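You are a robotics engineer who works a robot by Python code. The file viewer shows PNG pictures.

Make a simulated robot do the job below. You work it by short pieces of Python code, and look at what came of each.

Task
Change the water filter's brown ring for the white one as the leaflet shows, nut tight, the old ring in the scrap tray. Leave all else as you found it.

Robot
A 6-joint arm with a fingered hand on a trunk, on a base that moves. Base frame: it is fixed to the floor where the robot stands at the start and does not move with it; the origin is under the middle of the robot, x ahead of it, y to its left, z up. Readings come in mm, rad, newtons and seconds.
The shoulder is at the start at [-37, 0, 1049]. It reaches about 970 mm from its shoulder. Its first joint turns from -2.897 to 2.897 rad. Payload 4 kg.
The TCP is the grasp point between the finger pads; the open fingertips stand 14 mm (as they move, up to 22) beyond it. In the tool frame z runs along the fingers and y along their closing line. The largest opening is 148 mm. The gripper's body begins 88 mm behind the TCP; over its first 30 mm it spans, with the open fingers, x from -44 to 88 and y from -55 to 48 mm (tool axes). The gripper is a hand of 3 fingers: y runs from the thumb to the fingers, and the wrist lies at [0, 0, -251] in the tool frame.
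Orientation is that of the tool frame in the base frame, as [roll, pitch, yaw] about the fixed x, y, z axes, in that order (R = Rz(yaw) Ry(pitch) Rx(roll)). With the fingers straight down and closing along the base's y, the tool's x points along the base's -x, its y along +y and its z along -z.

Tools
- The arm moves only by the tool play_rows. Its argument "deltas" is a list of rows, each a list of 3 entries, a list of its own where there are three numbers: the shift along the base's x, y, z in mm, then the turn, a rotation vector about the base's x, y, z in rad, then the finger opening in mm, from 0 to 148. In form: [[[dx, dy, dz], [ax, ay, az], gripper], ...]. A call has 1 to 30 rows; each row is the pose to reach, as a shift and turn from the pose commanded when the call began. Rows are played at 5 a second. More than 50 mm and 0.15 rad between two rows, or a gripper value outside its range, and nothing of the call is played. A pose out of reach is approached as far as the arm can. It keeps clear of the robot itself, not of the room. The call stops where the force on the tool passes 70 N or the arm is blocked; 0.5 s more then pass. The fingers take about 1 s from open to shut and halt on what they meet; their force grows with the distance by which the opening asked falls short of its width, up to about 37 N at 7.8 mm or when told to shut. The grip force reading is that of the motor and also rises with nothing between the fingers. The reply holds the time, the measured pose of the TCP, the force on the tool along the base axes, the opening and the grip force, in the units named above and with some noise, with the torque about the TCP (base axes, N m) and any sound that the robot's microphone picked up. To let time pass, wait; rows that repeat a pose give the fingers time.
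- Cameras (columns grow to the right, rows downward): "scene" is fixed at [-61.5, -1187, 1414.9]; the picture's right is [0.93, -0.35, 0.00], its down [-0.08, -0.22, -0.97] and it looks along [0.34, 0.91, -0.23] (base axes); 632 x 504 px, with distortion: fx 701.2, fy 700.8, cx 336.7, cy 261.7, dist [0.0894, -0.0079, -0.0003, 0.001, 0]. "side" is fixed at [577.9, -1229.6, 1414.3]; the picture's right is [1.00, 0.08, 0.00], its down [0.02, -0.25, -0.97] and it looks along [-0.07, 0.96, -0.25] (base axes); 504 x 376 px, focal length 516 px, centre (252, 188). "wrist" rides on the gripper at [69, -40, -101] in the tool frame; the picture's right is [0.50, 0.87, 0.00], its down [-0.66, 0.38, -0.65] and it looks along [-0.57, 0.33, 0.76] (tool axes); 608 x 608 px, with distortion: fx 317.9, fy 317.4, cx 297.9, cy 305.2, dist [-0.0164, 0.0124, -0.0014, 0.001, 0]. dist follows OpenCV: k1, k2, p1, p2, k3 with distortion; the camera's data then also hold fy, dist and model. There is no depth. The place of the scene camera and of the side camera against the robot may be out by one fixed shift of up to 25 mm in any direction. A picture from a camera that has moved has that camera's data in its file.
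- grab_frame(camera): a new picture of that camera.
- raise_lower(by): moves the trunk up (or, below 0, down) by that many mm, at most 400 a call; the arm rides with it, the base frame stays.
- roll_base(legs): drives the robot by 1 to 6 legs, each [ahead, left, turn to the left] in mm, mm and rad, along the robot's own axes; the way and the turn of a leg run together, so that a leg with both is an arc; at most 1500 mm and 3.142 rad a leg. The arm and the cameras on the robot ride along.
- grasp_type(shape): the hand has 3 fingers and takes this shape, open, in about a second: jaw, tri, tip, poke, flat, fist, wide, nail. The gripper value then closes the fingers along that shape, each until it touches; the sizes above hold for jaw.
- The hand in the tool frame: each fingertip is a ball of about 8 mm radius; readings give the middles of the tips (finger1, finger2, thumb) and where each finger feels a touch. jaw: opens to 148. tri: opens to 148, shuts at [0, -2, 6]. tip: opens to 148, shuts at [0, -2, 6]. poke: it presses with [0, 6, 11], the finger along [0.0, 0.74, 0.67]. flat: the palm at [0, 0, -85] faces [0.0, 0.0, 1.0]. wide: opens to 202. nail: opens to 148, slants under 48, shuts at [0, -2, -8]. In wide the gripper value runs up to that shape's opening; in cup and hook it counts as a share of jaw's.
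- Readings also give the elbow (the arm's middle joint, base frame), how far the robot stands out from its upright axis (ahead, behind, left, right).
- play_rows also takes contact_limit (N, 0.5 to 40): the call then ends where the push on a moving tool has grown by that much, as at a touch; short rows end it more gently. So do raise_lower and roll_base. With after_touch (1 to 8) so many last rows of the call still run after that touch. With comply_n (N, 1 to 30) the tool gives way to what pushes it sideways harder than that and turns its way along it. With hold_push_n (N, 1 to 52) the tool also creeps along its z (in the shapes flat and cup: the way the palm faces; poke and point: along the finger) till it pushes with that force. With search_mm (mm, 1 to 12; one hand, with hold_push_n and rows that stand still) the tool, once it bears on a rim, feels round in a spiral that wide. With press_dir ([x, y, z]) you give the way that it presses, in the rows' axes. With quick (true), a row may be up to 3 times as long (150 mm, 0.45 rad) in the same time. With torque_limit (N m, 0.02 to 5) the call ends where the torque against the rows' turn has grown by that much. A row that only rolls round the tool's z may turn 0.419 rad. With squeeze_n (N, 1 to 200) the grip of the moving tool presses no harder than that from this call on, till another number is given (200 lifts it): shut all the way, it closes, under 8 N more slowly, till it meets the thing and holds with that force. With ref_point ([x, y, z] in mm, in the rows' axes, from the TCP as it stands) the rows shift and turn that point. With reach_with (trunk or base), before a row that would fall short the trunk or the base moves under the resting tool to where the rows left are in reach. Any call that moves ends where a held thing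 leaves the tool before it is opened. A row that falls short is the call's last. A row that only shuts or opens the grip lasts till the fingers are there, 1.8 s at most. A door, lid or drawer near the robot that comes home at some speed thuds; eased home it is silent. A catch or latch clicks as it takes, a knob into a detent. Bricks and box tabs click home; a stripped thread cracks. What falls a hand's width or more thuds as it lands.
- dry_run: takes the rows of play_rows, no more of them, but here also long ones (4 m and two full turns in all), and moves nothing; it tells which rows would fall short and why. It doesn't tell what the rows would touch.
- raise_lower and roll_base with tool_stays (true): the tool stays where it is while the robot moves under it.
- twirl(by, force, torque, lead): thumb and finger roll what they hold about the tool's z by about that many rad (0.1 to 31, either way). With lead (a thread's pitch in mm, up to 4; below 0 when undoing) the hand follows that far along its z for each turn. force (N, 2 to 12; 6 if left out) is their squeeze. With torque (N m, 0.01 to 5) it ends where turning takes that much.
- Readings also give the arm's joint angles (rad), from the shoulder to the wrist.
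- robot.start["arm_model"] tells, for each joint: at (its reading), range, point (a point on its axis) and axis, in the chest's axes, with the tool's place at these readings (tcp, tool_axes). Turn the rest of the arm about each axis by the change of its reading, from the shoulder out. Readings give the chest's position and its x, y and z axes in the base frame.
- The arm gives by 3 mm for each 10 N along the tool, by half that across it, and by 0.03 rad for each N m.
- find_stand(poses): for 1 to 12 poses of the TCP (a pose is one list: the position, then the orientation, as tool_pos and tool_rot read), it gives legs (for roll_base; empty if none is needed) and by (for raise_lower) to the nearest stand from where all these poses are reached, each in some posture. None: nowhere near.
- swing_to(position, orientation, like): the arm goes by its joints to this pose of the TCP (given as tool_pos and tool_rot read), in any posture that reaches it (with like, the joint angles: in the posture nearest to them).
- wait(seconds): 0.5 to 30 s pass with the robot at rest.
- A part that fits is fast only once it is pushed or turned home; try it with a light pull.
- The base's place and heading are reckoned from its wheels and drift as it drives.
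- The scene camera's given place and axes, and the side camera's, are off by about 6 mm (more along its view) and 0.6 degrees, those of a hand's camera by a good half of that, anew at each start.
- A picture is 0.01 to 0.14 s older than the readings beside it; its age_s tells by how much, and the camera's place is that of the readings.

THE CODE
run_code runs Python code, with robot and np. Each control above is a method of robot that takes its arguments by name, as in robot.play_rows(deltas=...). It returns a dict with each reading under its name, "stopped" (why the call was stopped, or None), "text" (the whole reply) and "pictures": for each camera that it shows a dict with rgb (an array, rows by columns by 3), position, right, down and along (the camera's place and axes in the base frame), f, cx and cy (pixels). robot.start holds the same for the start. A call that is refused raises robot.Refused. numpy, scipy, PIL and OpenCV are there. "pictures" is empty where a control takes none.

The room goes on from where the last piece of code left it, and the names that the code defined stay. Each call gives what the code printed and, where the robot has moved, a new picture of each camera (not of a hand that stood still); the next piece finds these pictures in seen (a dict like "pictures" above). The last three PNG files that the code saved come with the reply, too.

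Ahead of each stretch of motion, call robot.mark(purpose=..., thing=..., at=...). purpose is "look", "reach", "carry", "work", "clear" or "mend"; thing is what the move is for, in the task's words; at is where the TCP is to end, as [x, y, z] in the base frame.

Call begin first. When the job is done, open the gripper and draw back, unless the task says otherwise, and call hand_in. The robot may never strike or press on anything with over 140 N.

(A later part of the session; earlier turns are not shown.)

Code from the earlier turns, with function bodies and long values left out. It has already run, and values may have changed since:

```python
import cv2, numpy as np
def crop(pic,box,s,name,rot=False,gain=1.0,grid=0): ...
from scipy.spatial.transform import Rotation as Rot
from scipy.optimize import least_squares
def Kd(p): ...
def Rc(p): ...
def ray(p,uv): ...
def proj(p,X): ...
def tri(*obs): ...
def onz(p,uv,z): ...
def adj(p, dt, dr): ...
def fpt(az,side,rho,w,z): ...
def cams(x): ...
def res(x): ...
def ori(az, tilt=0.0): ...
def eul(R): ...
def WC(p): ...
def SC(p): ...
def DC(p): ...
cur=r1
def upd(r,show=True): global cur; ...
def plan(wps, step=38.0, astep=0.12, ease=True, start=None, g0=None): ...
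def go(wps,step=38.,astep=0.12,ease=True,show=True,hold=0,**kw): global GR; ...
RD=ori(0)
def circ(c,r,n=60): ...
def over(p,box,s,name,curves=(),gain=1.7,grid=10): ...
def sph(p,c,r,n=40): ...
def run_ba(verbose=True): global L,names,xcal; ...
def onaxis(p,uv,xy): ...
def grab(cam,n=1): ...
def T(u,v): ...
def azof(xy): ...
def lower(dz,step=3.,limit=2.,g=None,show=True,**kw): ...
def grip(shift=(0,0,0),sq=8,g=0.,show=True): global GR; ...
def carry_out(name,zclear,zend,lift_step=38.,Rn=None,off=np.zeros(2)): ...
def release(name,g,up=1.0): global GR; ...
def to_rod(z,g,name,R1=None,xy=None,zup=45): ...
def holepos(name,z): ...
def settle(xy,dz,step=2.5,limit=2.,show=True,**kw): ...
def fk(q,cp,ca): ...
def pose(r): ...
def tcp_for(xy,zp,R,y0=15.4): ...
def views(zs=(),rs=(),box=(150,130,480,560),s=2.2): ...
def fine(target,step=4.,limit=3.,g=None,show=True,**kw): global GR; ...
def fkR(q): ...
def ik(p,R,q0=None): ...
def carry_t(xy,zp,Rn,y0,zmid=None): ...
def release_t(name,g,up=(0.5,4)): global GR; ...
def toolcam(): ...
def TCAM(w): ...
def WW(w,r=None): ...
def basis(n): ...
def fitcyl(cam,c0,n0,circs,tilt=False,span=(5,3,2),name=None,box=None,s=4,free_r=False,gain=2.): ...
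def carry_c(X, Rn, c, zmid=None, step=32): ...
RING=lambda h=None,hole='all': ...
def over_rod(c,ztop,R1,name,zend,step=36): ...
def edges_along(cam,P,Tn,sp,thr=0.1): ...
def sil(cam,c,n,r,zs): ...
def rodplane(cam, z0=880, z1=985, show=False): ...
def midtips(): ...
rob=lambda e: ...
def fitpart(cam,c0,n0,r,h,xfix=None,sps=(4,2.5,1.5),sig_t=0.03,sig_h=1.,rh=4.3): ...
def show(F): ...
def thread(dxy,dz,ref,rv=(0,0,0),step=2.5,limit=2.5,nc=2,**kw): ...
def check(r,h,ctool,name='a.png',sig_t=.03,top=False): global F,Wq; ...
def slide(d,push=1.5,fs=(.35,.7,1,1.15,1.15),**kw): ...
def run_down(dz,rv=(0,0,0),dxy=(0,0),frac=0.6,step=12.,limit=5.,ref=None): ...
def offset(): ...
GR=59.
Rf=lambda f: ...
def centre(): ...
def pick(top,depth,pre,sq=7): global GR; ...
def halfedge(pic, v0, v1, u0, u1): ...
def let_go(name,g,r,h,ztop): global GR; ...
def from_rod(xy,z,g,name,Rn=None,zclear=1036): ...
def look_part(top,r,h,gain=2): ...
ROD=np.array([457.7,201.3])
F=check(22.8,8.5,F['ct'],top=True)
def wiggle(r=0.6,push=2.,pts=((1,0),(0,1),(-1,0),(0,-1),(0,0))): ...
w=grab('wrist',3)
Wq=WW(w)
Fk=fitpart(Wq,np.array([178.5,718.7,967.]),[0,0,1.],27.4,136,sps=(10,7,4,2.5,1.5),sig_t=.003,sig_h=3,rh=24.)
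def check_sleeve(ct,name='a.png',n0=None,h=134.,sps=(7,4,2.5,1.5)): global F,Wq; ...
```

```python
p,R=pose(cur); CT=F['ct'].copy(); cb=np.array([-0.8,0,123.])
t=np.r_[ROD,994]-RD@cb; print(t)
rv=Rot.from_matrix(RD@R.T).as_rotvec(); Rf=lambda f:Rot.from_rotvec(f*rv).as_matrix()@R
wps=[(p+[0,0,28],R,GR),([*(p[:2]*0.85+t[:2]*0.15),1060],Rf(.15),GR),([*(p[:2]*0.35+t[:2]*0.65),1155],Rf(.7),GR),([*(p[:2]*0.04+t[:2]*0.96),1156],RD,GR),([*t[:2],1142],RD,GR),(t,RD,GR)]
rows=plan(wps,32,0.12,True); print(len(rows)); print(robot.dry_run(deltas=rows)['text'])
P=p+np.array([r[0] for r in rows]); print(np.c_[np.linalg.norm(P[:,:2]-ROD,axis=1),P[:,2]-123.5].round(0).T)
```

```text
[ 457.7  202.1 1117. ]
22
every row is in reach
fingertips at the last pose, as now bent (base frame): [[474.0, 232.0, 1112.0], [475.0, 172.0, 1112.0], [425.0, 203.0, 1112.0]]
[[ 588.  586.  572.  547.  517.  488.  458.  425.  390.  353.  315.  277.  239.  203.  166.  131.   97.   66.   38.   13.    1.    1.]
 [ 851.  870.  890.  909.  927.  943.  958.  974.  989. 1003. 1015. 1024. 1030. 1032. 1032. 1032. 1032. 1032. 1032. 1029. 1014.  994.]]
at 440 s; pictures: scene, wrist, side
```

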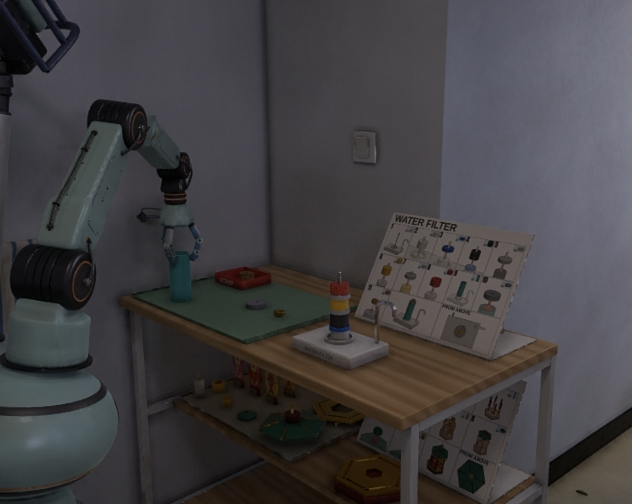

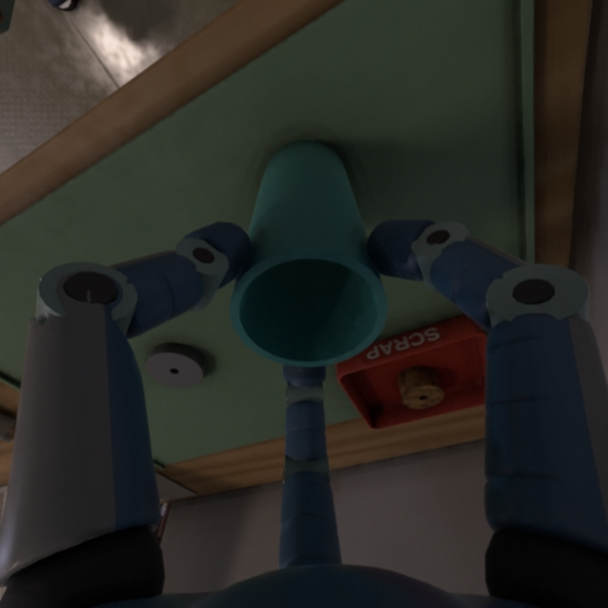

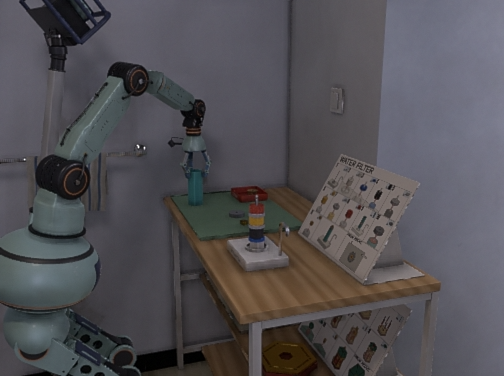

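```python
robot.mark(purpose="carry",thing="sleeve",at=[457.7,202,975])
go(wps,step=32)
check_sleeve(CT,sps=(10,7,4,2.5,1.5))
s=grab('scene',6); crop(s,(305,205,375,355),6,'b.png',gain=2)
d=grab('side',6); crop(d,(232,145,282,262),7.7,'c.png',gain=2)
```

```text
time_s: 445.2
tool_pos: [459.8, 200.5, 1117.3]
tool_rot: [3.139, 0.003, 1.571]
ft_force: [-0.2, 0.0, -1.0]
moment: [-0.01, -0.01, 0.01]
opening: 52.3
gripper_force: 11.8
shape: tip
fingertips: [[29.1, 15.8, 5.4], [-30.4, 17.5, 6.3], [0.2, -32.4, 6.1]]
touch: [[24.4, 13.8, 4.8], [-27.1, 14.2, 6.4], [0.5, -27.2, 4.8]]
joint angles: [0.503, 0.421, 0.0, 1.023, 0.082, 1.539, -0.093]
joints allow a turn about the tool's z of: [2.967, -2.793]
{'top': array([ 459.69,  199.35, 1127.45]), 'n': array([-0.6,  0.2, 57.3]), 'bot': array([461.17, 198.9 , 993.5 ]), 'r': np.float64(27.549), 'h': np.float64(133.951), 'rh': np.float64(24.044), 'k': np.int64(130)}
ct [ -1.68  -0.05 -10.67] nt [ 0.   -0.01 -1.  ]
at 445 s; pictures: scene, wrist, side, a.png, b.png, c.png
```

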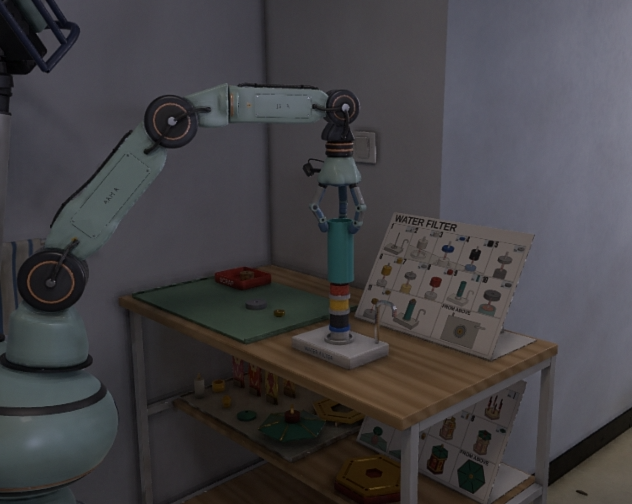

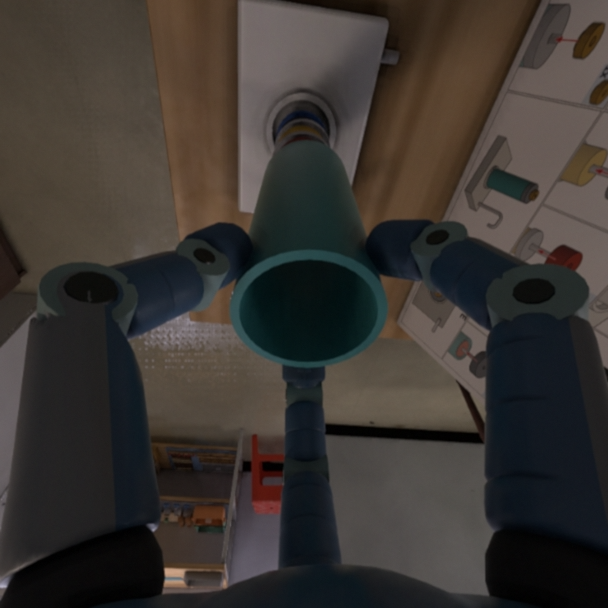

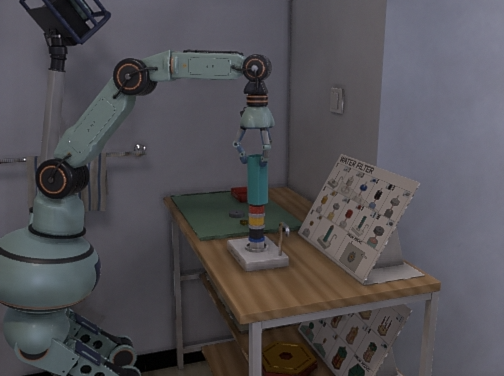

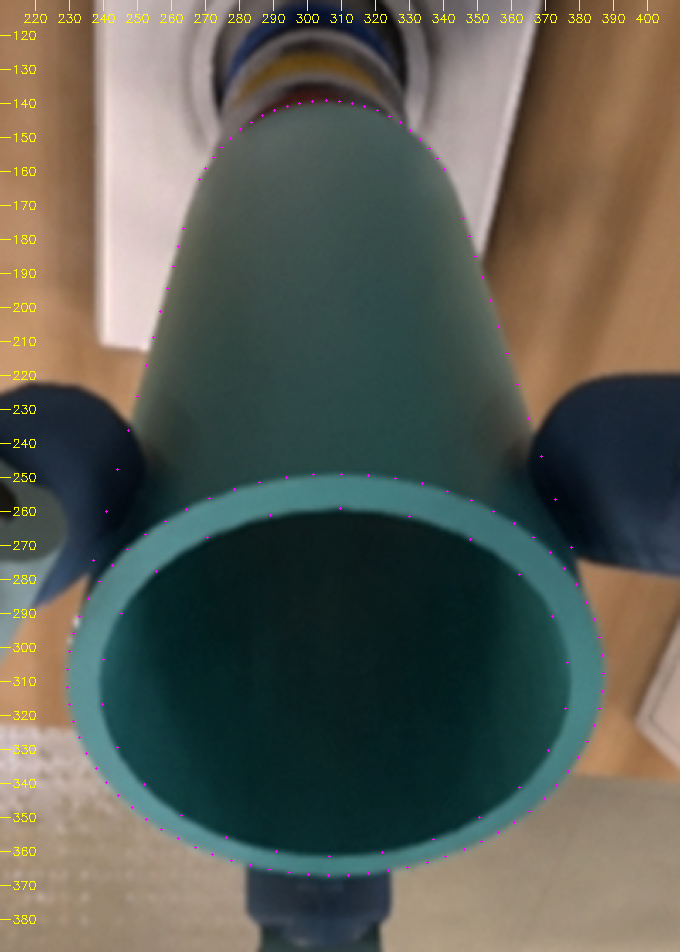

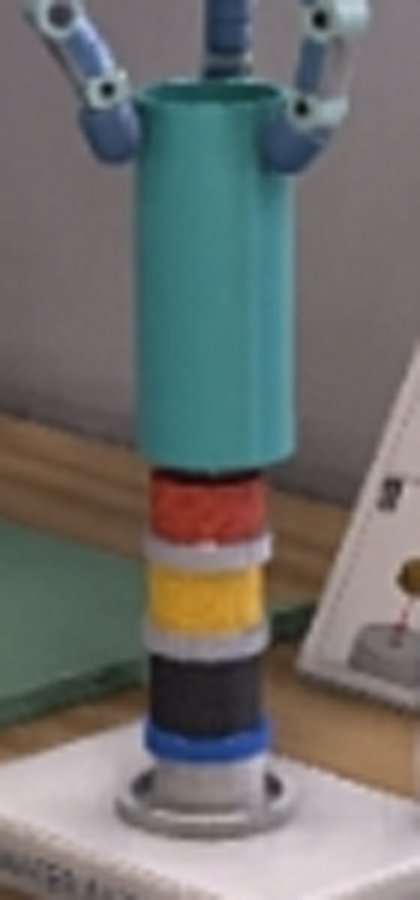

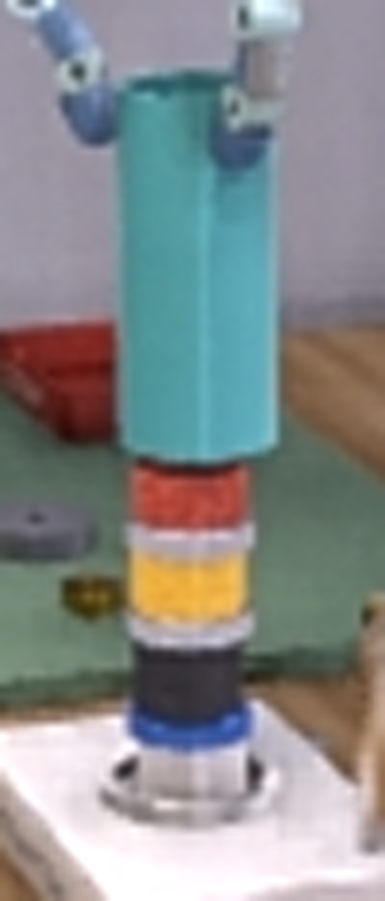

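```python
thread((-3.0,1.8),25.5,F['bot'],rv=(0.003,0.008,0),step=3.2,limit=2.5,nc=2)
check_sleeve(CT)
s=grab('scene',6); crop(s,(305,205,375,355),6,'b.png',gain=2)
d=grab('side',6); crop(d,(232,145,282,262),7.7,'c.png',gain=2)
```

```text
time_s: 447.1
tool_pos: [456.2, 205.4, 1093.0]
tool_rot: [-3.135, 0.002, 1.571]
ft_force: [0.5, -0.4, -1.8]
moment: [-0.01, 0.02, -0.01]
opening: 52.1
gripper_force: 12.4
shape: tip
fingertips: [[28.8, 14.8, 5.6], [-30.4, 17.5, 6.3], [-0.6, -32.0, 5.4]]
touch: [[24.7, 14.1, 5.8], [-27.0, 13.9, 6.3], [0.5, -27.0, 5.0]]
joint angles: [0.496, 0.412, 0.0, 1.107, 0.084, 1.471, -0.091]
joints allow a turn about the tool's z of: [2.967, -2.793]
{'top': array([ 456.43,  203.36, 1103.24]), 'n': array([ 0.2, -0. , 57.3]), 'bot': array([456.06, 203.37, 969.28]), 'r': np.float64(27.526), 'h': np.float64(133.962), 'rh': np.float64(24.047), 'k': np.int64(119)}
ct [ -1.29  -0.03 -10.69] nt [-0. -0. -1.]
at 447 s; pictures: scene, wrist, side, a.png, b.png, c.png
```

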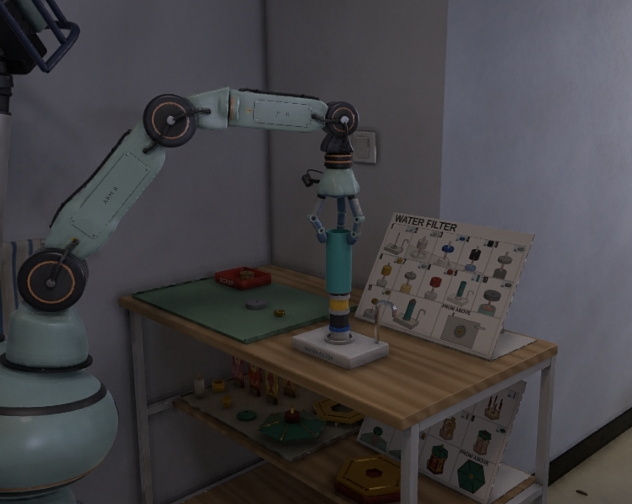

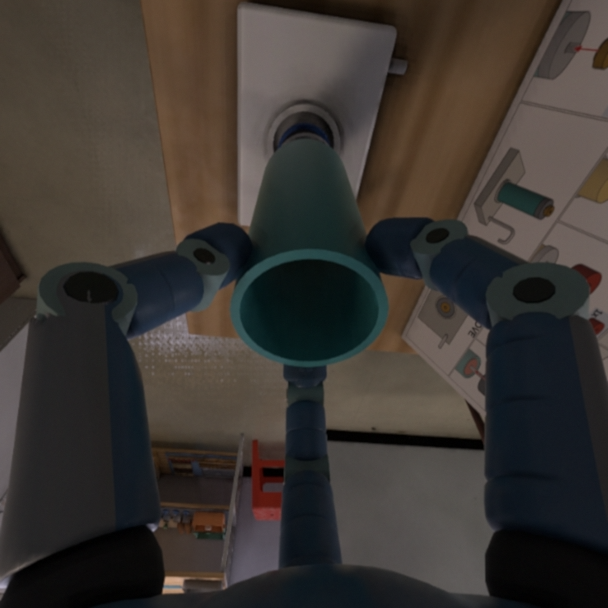

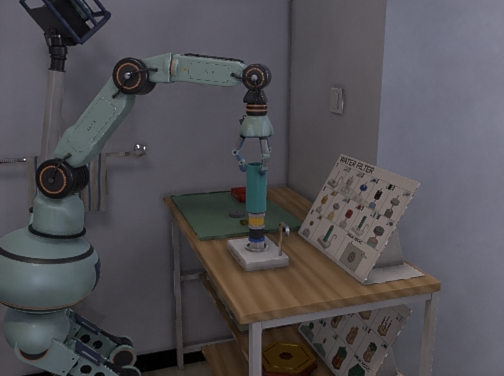

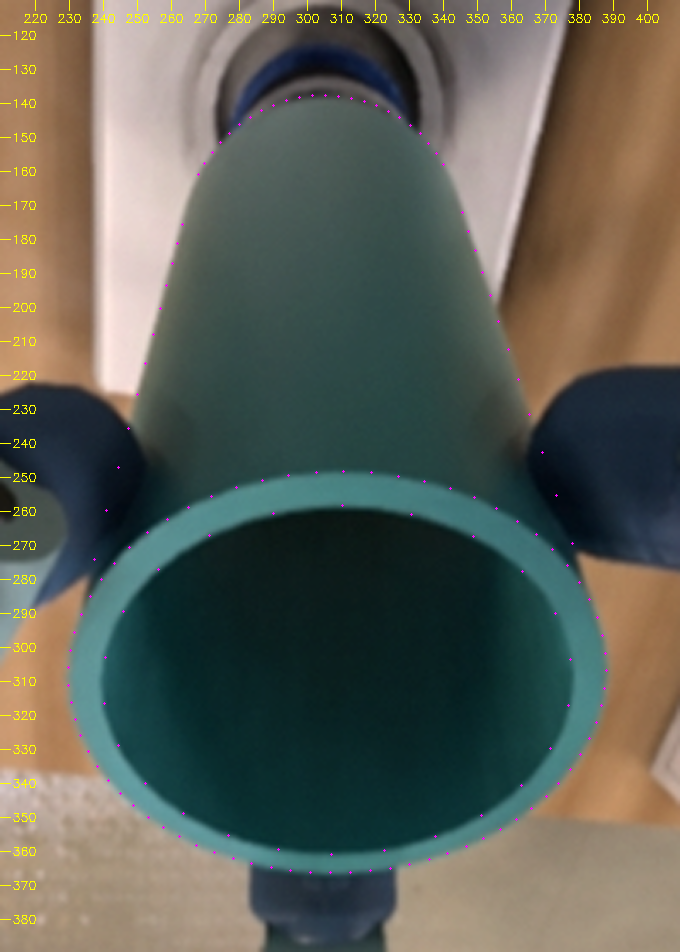

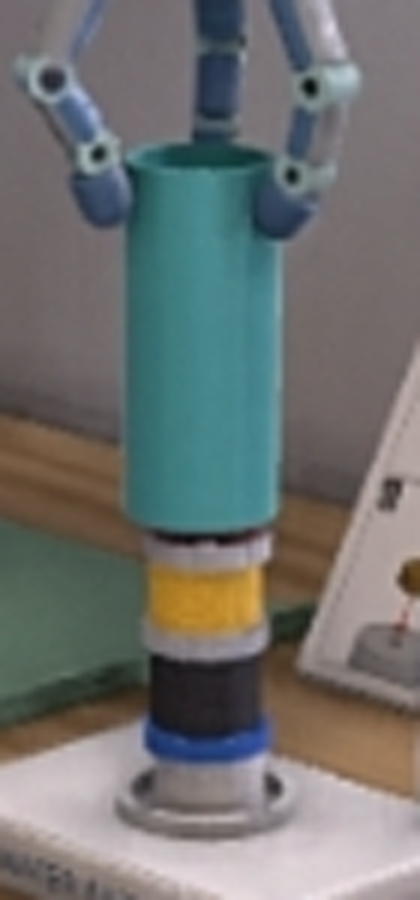

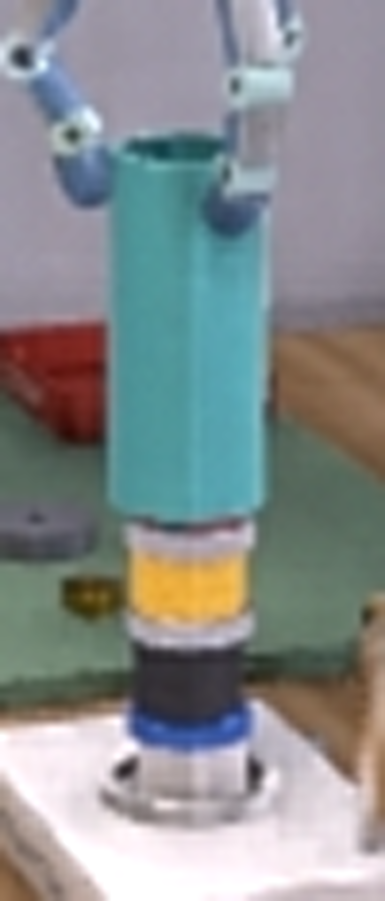

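```python
thread((1.7,-2.0),16,F['bot'],step=2.3,limit=2.5,nc=2)
check_sleeve(CT)
s=grab('scene',6); crop(s,(305,205,375,355),6,'b.png',gain=2)
```

```text
time_s: 448.8
tool_pos: [458.0, 201.2, 1075.7]
tool_rot: [-3.135, 0.002, 1.571]
ft_force: [-0.9, 0.7, -1.5]
moment: [-0.04, -0.04, 0.02]
opening: 52.2
gripper_force: 11.9
shape: tip
fingertips: [[28.8, 14.8, 5.6], [-30.4, 17.5, 6.3], [-0.6, -32.0, 5.4]]
touch: [[24.2, 13.3, 5.2], [-26.8, 13.6, 5.8], [-1.1, -27.4, 4.7]]
joint angles: [0.497, 0.417, 0.0, 1.145, 0.086, 1.429, -0.096]
joints allow a turn about the tool's z of: [2.967, -2.793]
{'top': array([ 458.41,  200.57, 1085.3 ]), 'n': array([ 0.6,  0.3, 57.3]), 'bot': array([457.11, 199.81, 951.35]), 'r': np.float64(27.525), 'h': np.float64(133.962), 'rh': np.float64(24.046), 'k': np.int64(124)}
ct [-1.29  0.67 -9.35] nt [ 0.  0. -1.]
at 449 s; pictures: scene, wrist, side, a.png, b.png
```

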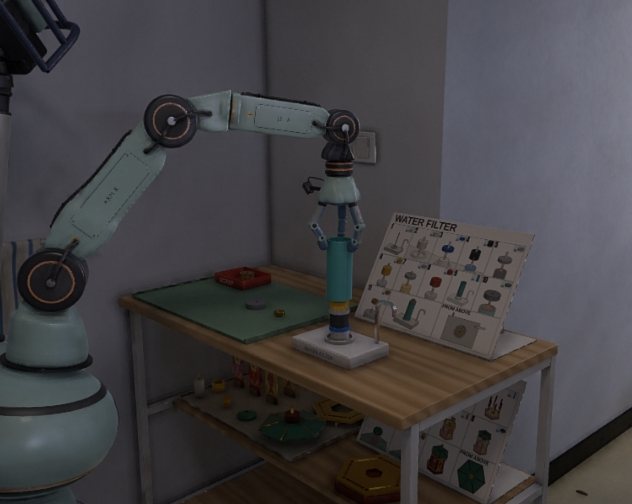

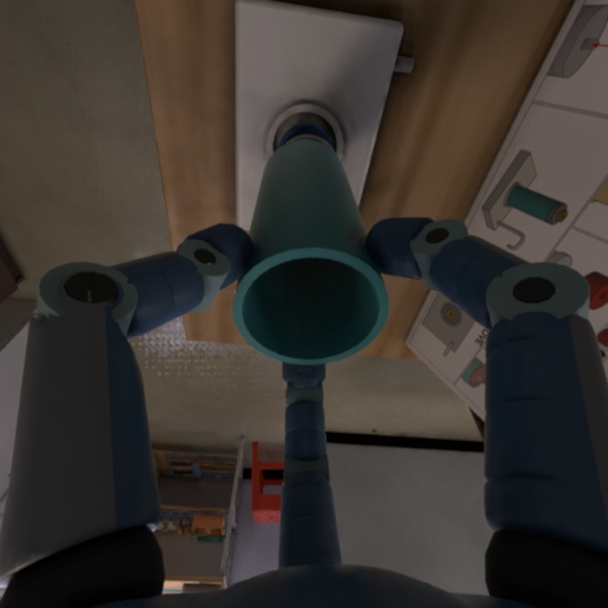

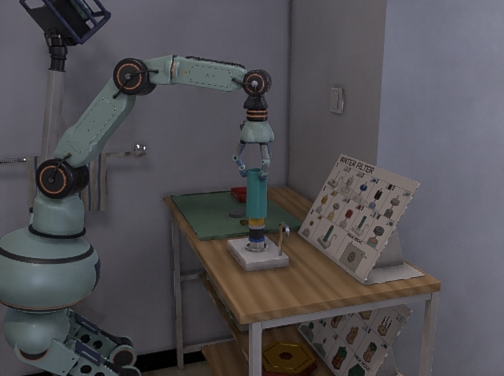

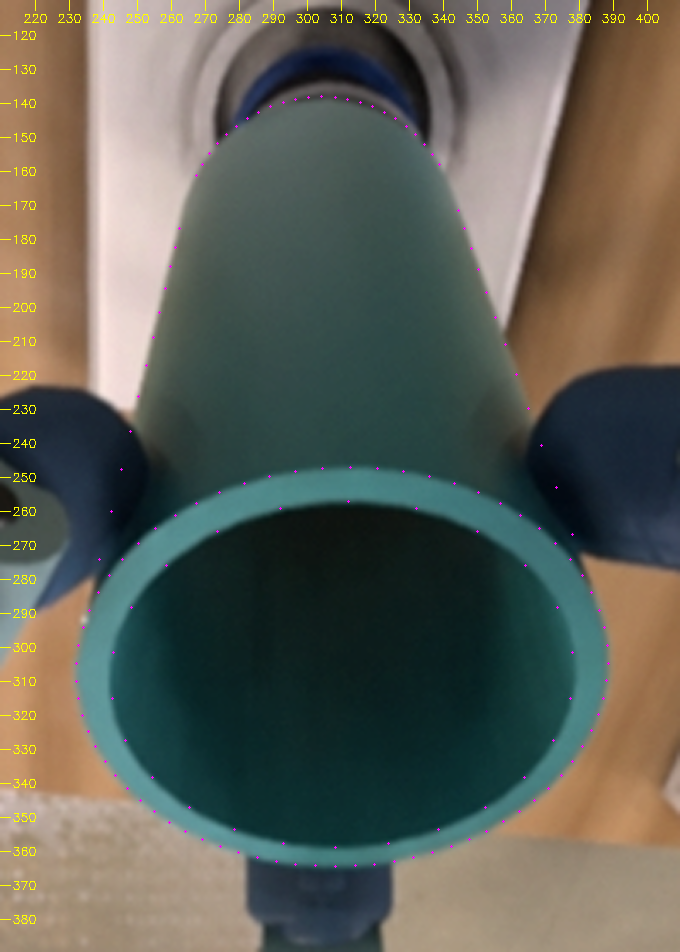

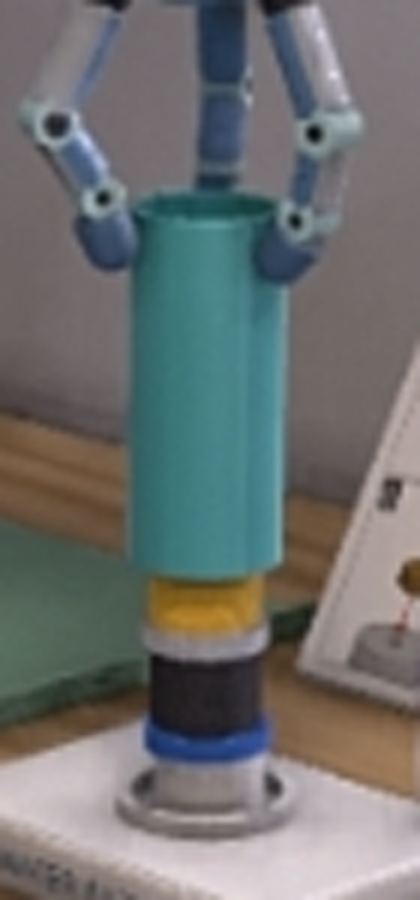

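```python
run_down(91,dxy=(0.4,0.8),frac=0.2,ref=pose(cur)[0],step=7,limit=3.)
check_sleeve(F['ct'])
s=grab('scene',6); crop(s,(305,225,375,355),7,'b.png',gain=2)
```

```text
time_s: 452.9
tool_pos: [457.9, 202.4, 985.1]
tool_rot: [-3.135, 0.002, 1.571]
ft_force: [0.1, 0.4, -0.7]
moment: [-0.02, 0.01, 0.0]
opening: 52.7
gripper_force: 11.7
shape: tip
fingertips: [[29.0, 16.0, 6.3], [-30.4, 17.5, 6.3], [-0.6, -32.0, 5.4]]
touch: [[24.2, 14.1, 5.4], [-27.7, 14.8, 5.4], [-1.2, -25.8, 5.3]]
joint angles: [0.483, 0.463, 0.0, 1.332, 0.087, 1.196, -0.103]
joints allow a turn about the tool's z of: [2.967, -2.793]
{'top': array([459.01, 200.98, 994.83]), 'n': array([ 1.2,  0.2, 57.3]), 'bot': array([456.3 , 200.6 , 860.85]), 'r': np.float64(27.432), 'h': np.float64(134.013), 'rh': np.float64(23.924), 'k': np.int64(127)}
ct [-1.04  1.06 -9.86] nt [ 0.    0.01 -1.  ]
at 453 s; pictures: scene, wrist, side, a.png, b.png
```

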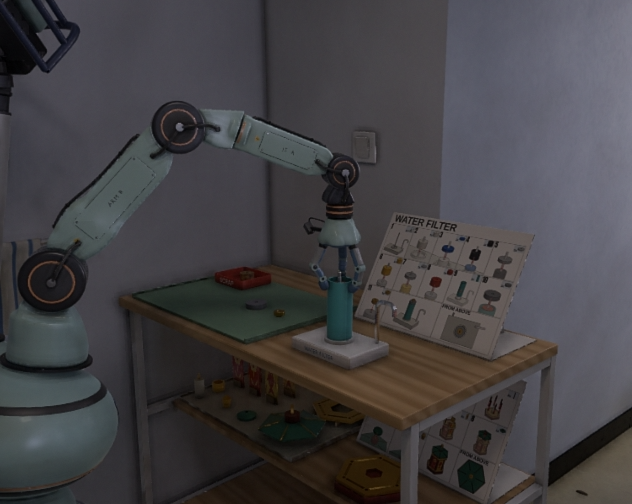

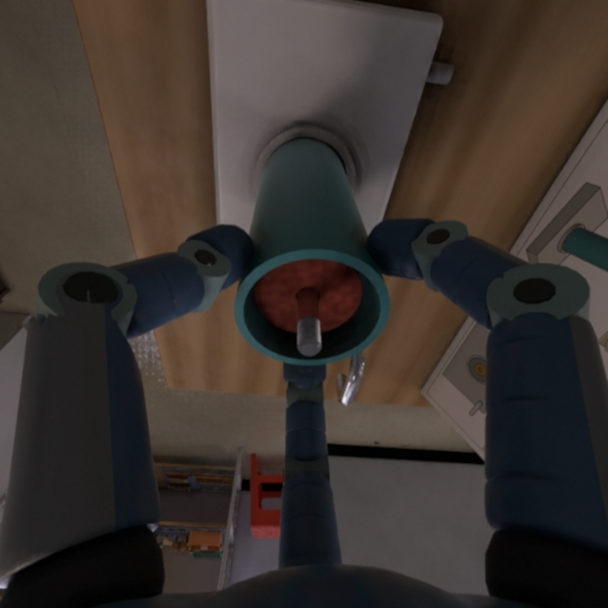

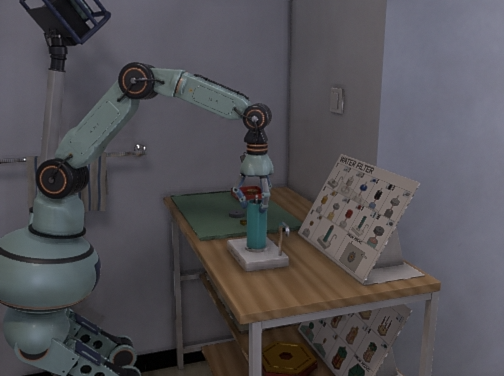

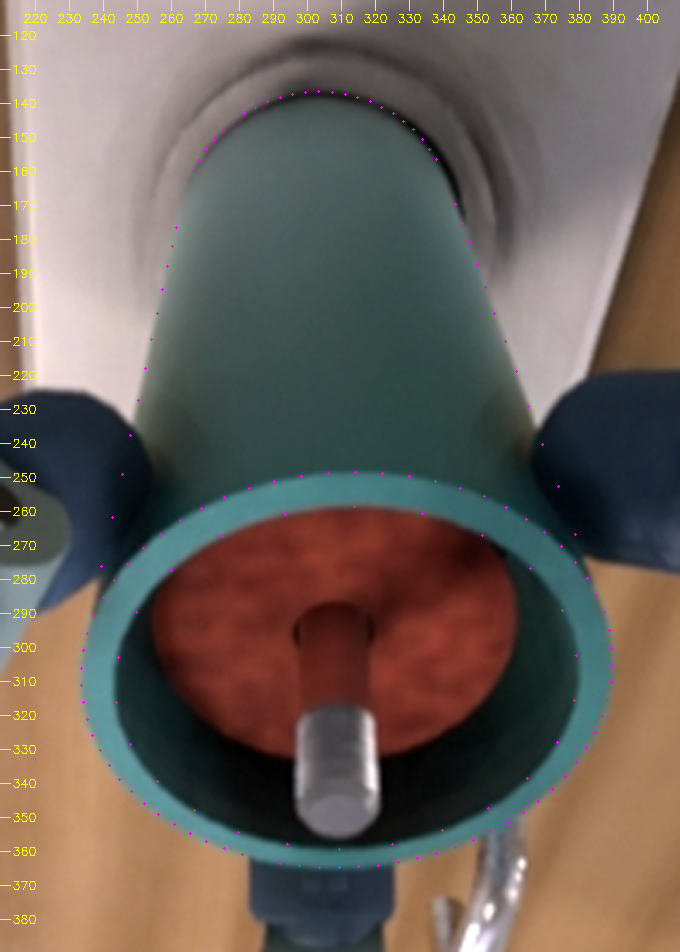

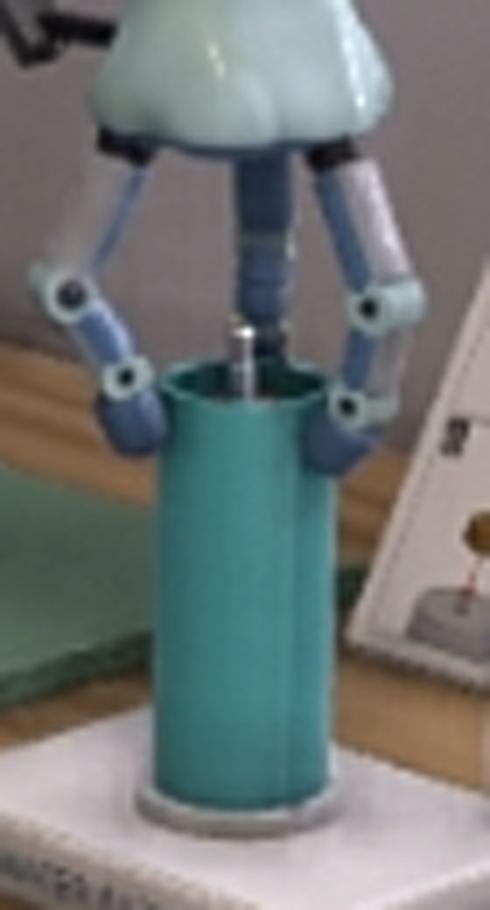

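```python
thread((0,0.2),11.5,0.5*(F['bot']+F['top']),rv=(0.002,-0.012,0),step=2.0,limit=3.,nc=2)
check_sleeve(F['ct'])
s=grab('scene',6); crop(s,(305,225,375,355),7,'b.png',gain=2)
```

```text
time_s: 454.1
tool_pos: [457.6, 202.5, 984.8]
tool_rot: [-3.14, 0.0, 1.57]
ft_force: [-0.2, 0.5, 0.3]
moment: [0.01, 0.03, 0.0]
opening: 52.8
gripper_force: 12.0
shape: tip
fingertips: [[29.0, 16.0, 6.3], [-30.4, 17.5, 6.3], [-0.6, -32.0, 5.4]]
touch: [[23.4, 14.5, 5.4], [-28.1, 14.8, 5.4], [-0.6, -25.7, 5.1]]
joint angles: [0.483, 0.461, 0.0, 1.339, 0.089, 1.187, -0.103]
joints allow a turn about the tool's z of: [2.967, -2.793]
stopped in row 3: the force on the tool changed by as much as was asked; the commanded pose now lies on the row's line, as far along as the tool got
{'top': array([458.9 , 201.08, 994.2 ]), 'n': array([ 1.1,  0.1, 57.3]), 'bot': array([456.44, 200.89, 860.2 ]), 'r': np.float64(27.415), 'h': np.float64(134.021), 'rh': np.float64(23.919), 'k': np.int64(128)}
ct [ -1.12   1.13 -10.01] nt [ 0.    0.02 -1.  ]
at 454 s; pictures: scene, wrist, side, a.png, b.png
```

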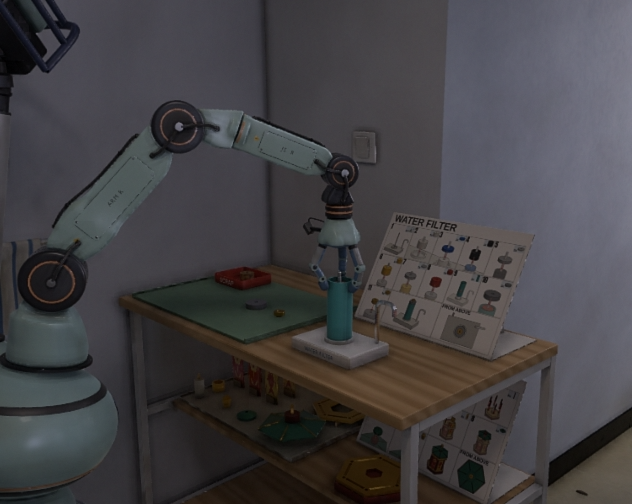

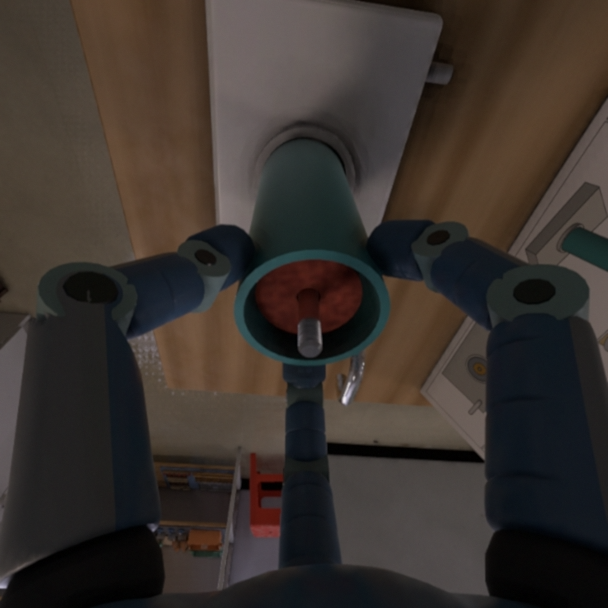

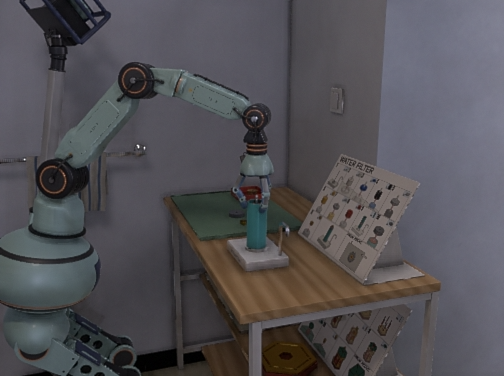

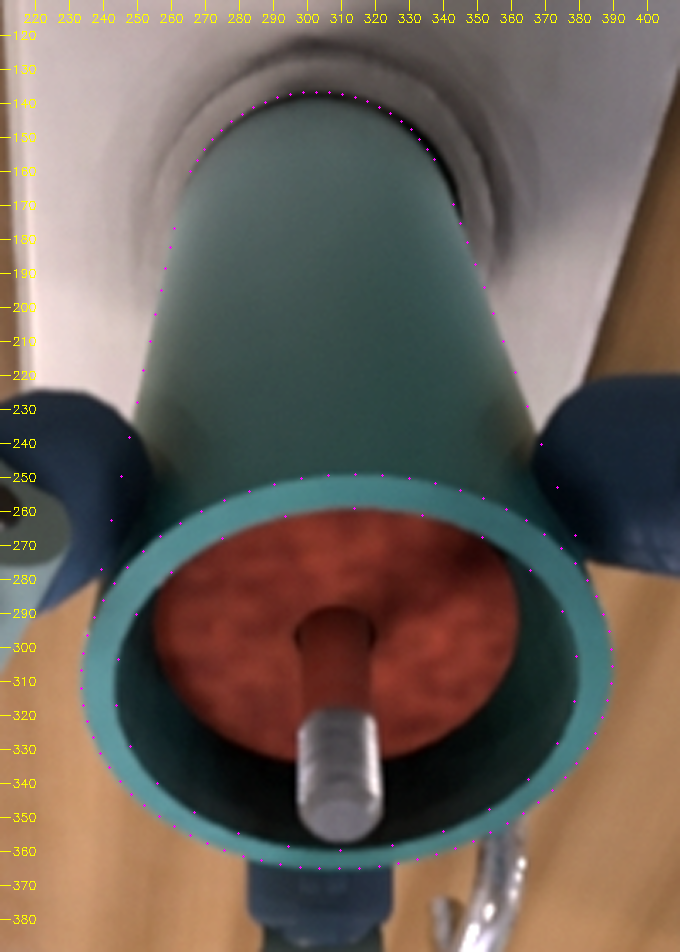

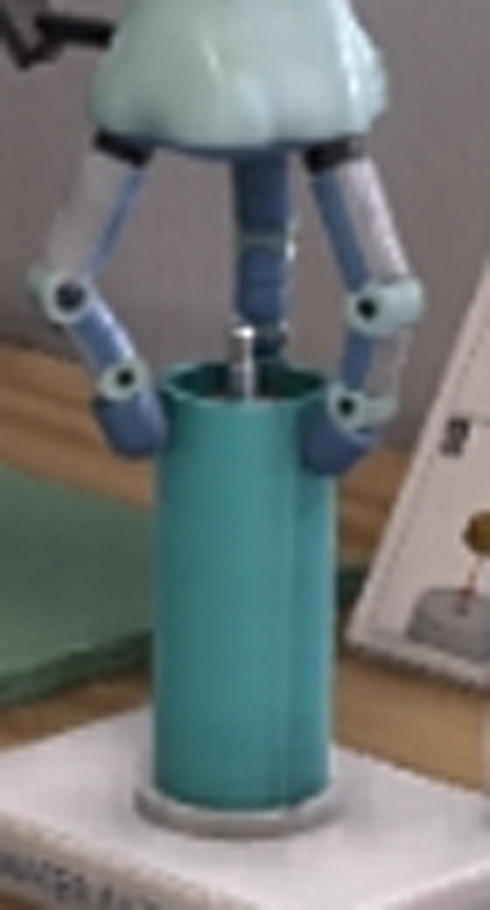

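```python
p,R=pose(cur); rv=[0.004,-0.016,0.]
rows=[[[-0.2,0.05,0.8],[v*.6 for v in rv],GR],[[-0.4,0.1,0.5],rv,GR]]+[[[-0.4,0.1,-z],rv,GR] for z in (1.5,3.5,5.5,7.2,8.7)]
upd(robot.play_rows(deltas=rows,contact_limit=3.5,ref_point=(F['top']-p).tolist()))
check_sleeve(F['ct'])
s=grab('scene',6); crop(s,(305,225,375,355),7,'b.png',gain=2)
```

```text
time_s: 455.6
tool_pos: [457.6, 203.7, 983.8]
tool_rot: [3.125, -0.008, 1.571]
ft_force: [0.1, 0.2, 1.0]
moment: [0.02, -0.01, -0.01]
opening: 53.1
gripper_force: 11.8
shape: tip
fingertips: [[28.7, 16.4, 5.0], [-31.7, 16.7, 4.5], [-0.6, -32.0, 5.4]]
touch: [[23.9, 14.9, 4.6], [-27.6, 14.5, 4.3], [-0.6, -26.7, 5.6]]
joint angles: [0.485, 0.445, 0.0, 1.365, 0.099, 1.157, -0.11]
joints allow a turn about the tool's z of: [2.967, -2.793]
stopped in row 5: the force on the tool changed by as much as was asked; the commanded pose now lies on the row's line, as far along as the tool got
{'top': array([458.46, 201.8 , 994.23]), 'n': array([-0.4, -0.3, 57.3]), 'bot': array([459.37, 202.47, 860.23]), 'r': np.float64(27.447), 'h': np.float64(134.005), 'rh': np.float64(23.945), 'k': np.int64(122)}
ct [ -1.39   1.05 -10.08] nt [ 0.    0.01 -1.  ]
at 456 s; pictures: scene, wrist, side, a.png, b.png
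```

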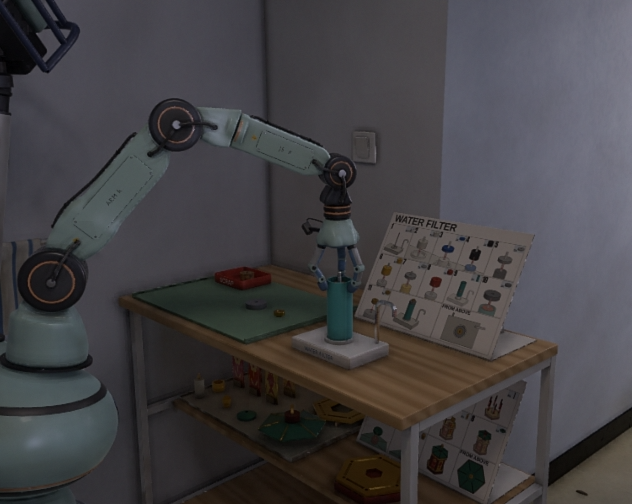

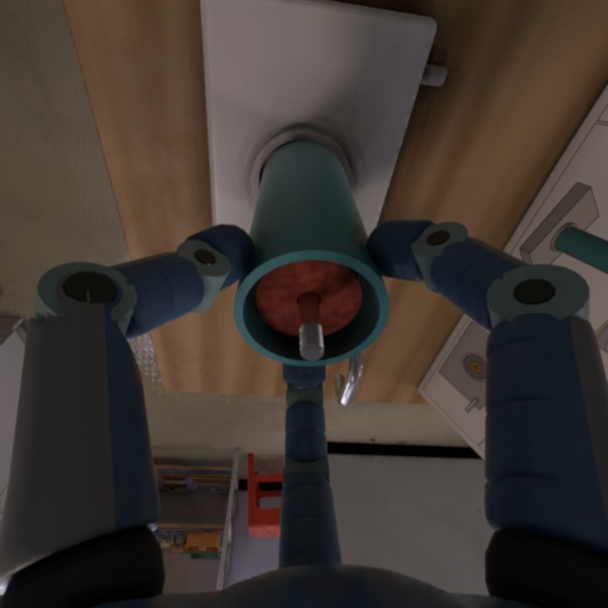

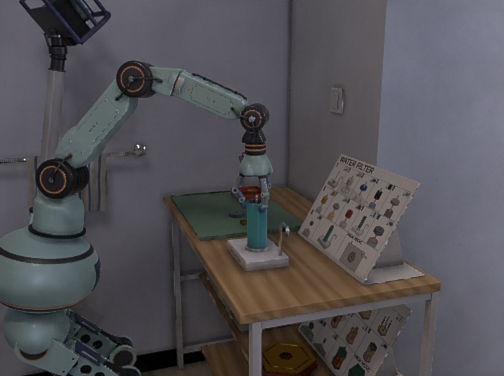

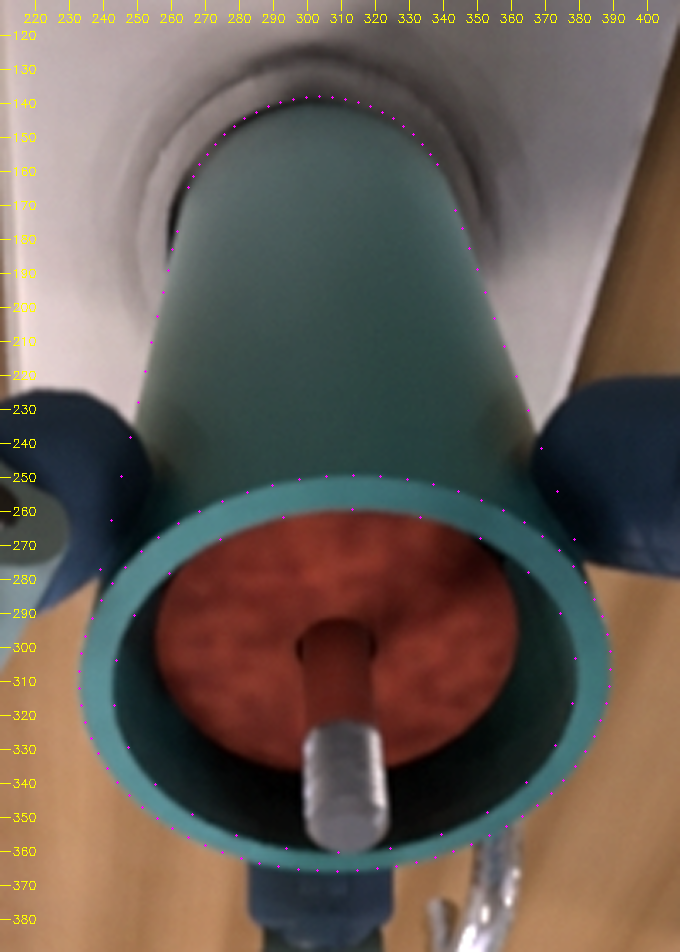

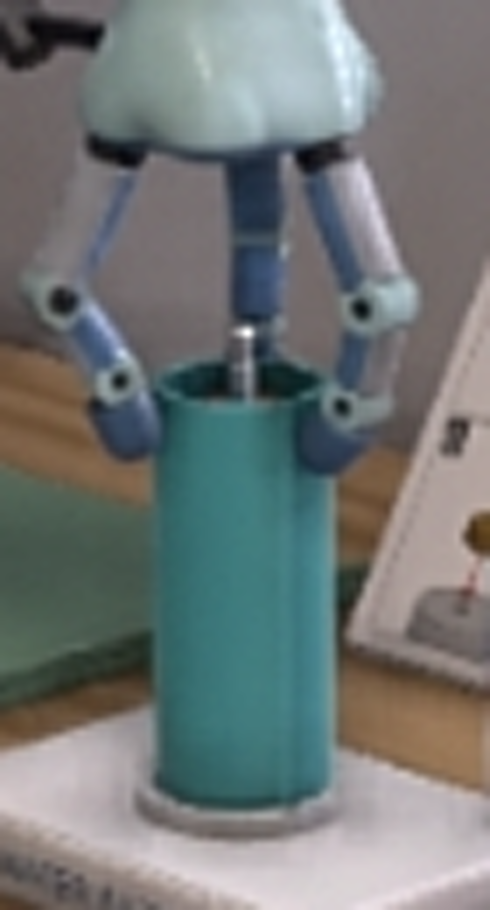

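```python
p,R=pose(cur); rv=np.array([-0.0075,0.0135,0.])
rows=[[[0,-0.3*f,0],(rv*f).tolist(),GR] for f in (.25,.45,.6,.75,.88,1,1,1)]
upd(robot.play_rows(deltas=rows,hold_push_n=1.5,press_dir=[0,0,-1],ref_point=(F['top']-p).tolist()))
check_sleeve(F['ct'])
s=grab('scene',6); crop(s,(305,225,375,355),7,'b.png',gain=2)
```

```text
time_s: 457.4
tool_pos: [457.6, 203.6, 983.9]
tool_rot: [3.129, 0.0, 1.573]
ft_force: [0.1, 0.8, 0.2]
mean force: [0.05, -0.19, 0.3]
moment: [-0.01, -0.03, -0.01]
opening: 53.1
gripper_force: 11.9
shape: tip
fingertips: [[28.7, 16.4, 5.0], [-31.7, 16.7, 4.5], [-0.6, -32.0, 5.4]]
touch: [[24.0, 13.8, 4.9], [-27.2, 15.2, 4.6], [-1.3, -25.8, 4.3]]
joint angles: [0.482, 0.447, 0.0, 1.363, 0.093, 1.161, -0.105]
joints allow a turn about the tool's z of: [2.967, -2.793]
{'top': array([458.25, 202.  , 993.88]), 'n': array([-0.2, -0.1, 57.3]), 'bot': array([458.67, 202.31, 859.88]), 'r': np.float64(27.456), 'h': np.float64(134.0), 'rh': np.float64(23.96), 'k': np.int64(114)}
ct [ -1.44   1.09 -10.03] nt [-0.    0.01 -1.  ]
at 457 s; pictures: scene, wrist, side, a.png, b.png
```

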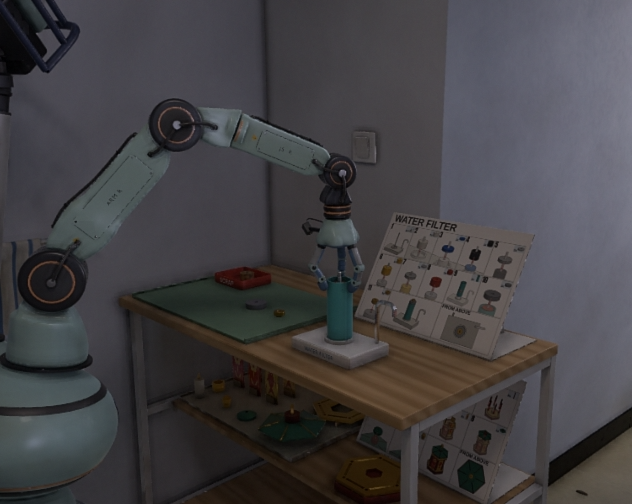

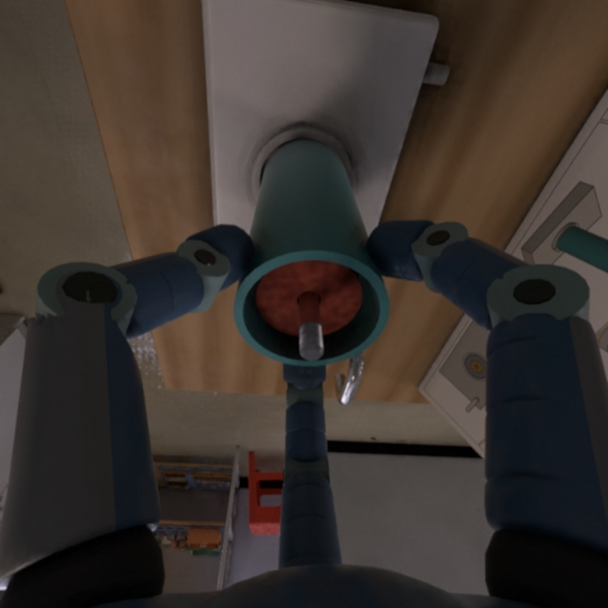

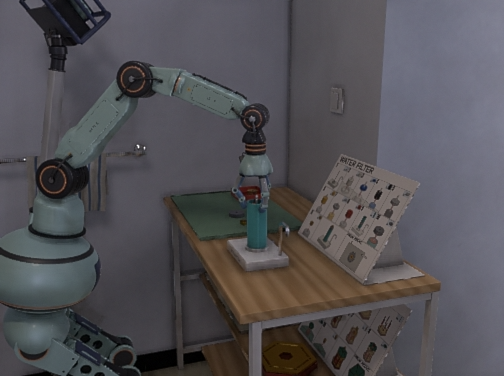

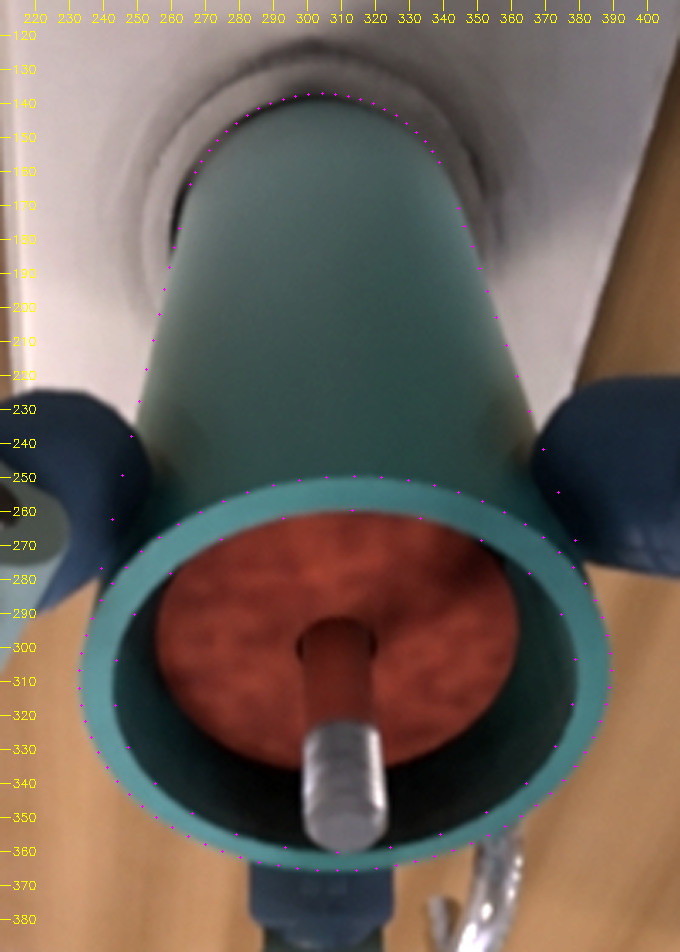

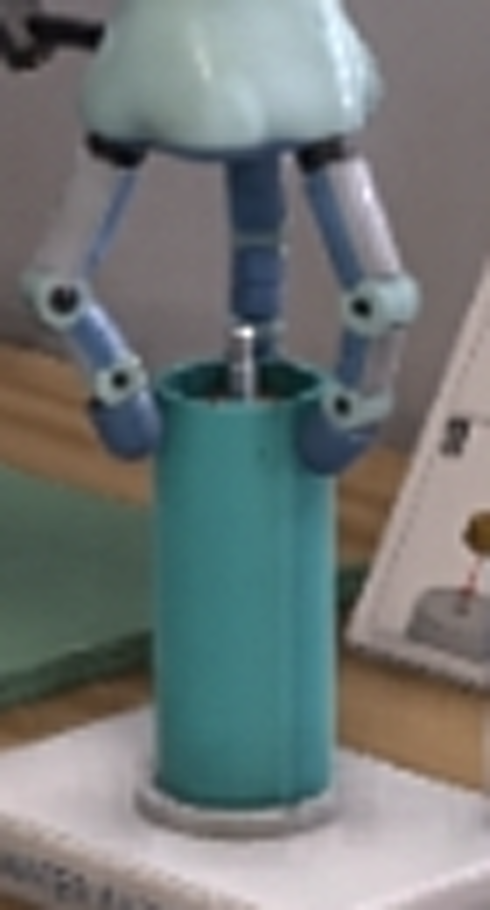

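```python
w=grab('wrist',10); Wq=WW(w)
def fitring(cam,c0,r0,z,ang=(-100,100),sps=(3,2,1.2),fixr=None):
    v=cam['position'][:2]-np.array(c0); a0=np.arctan2(v[1],v[0]); t=a0+np.radians(np.linspace(*ang,50))
    rad=np.c_[np.cos(t),np.sin(t),0*t]; tn=np.c_[-np.sin(t),np.cos(t),0*t]; x=np.array([*c0,r0])
    M=lambda x: np.r_[x[:2],z]+x[2]*rad
    for sp in sps:
        E,nr,ok=edges_along(cam,M(x),tn,sp)
        f=lambda y: np.r_[rob(np.sum((proj(cam,M(y))-E)*nr,1)[ok]/.4)*.5,(y[2]-r0)/(fixr or 1.)]
        x=least_squares(f,x).x
    return x,M(x),int(ok.sum())
crop(w,(240,115,370,215),7,'b.png',gain=2)
for z in (857,859,860):
  for r0 in (33,34.5):
    x,P,k=fitring(Wq,ROD,r0,z); print(z,r0,x,k)
x,P,k=fitring(Wq,ROD,33.5,859)
over(Wq,(240,115,370,215),7,'a.png',[P,circ([*x[:2],859],28.4,50)],gain=2)
```

```text
857 33 [459.13 199.61  34.59] 45
857 34.5 [459.25 199.47  34.73] 44
859 33 [458.76 200.16  34.32] 46
859 34.5 [459.34 200.05  34.84] 43
860 33 [458.57 200.45  34.18] 46
860 34.5 [458.79 200.37  34.39] 46
at 457 s; pictures: b.png, a.png
```

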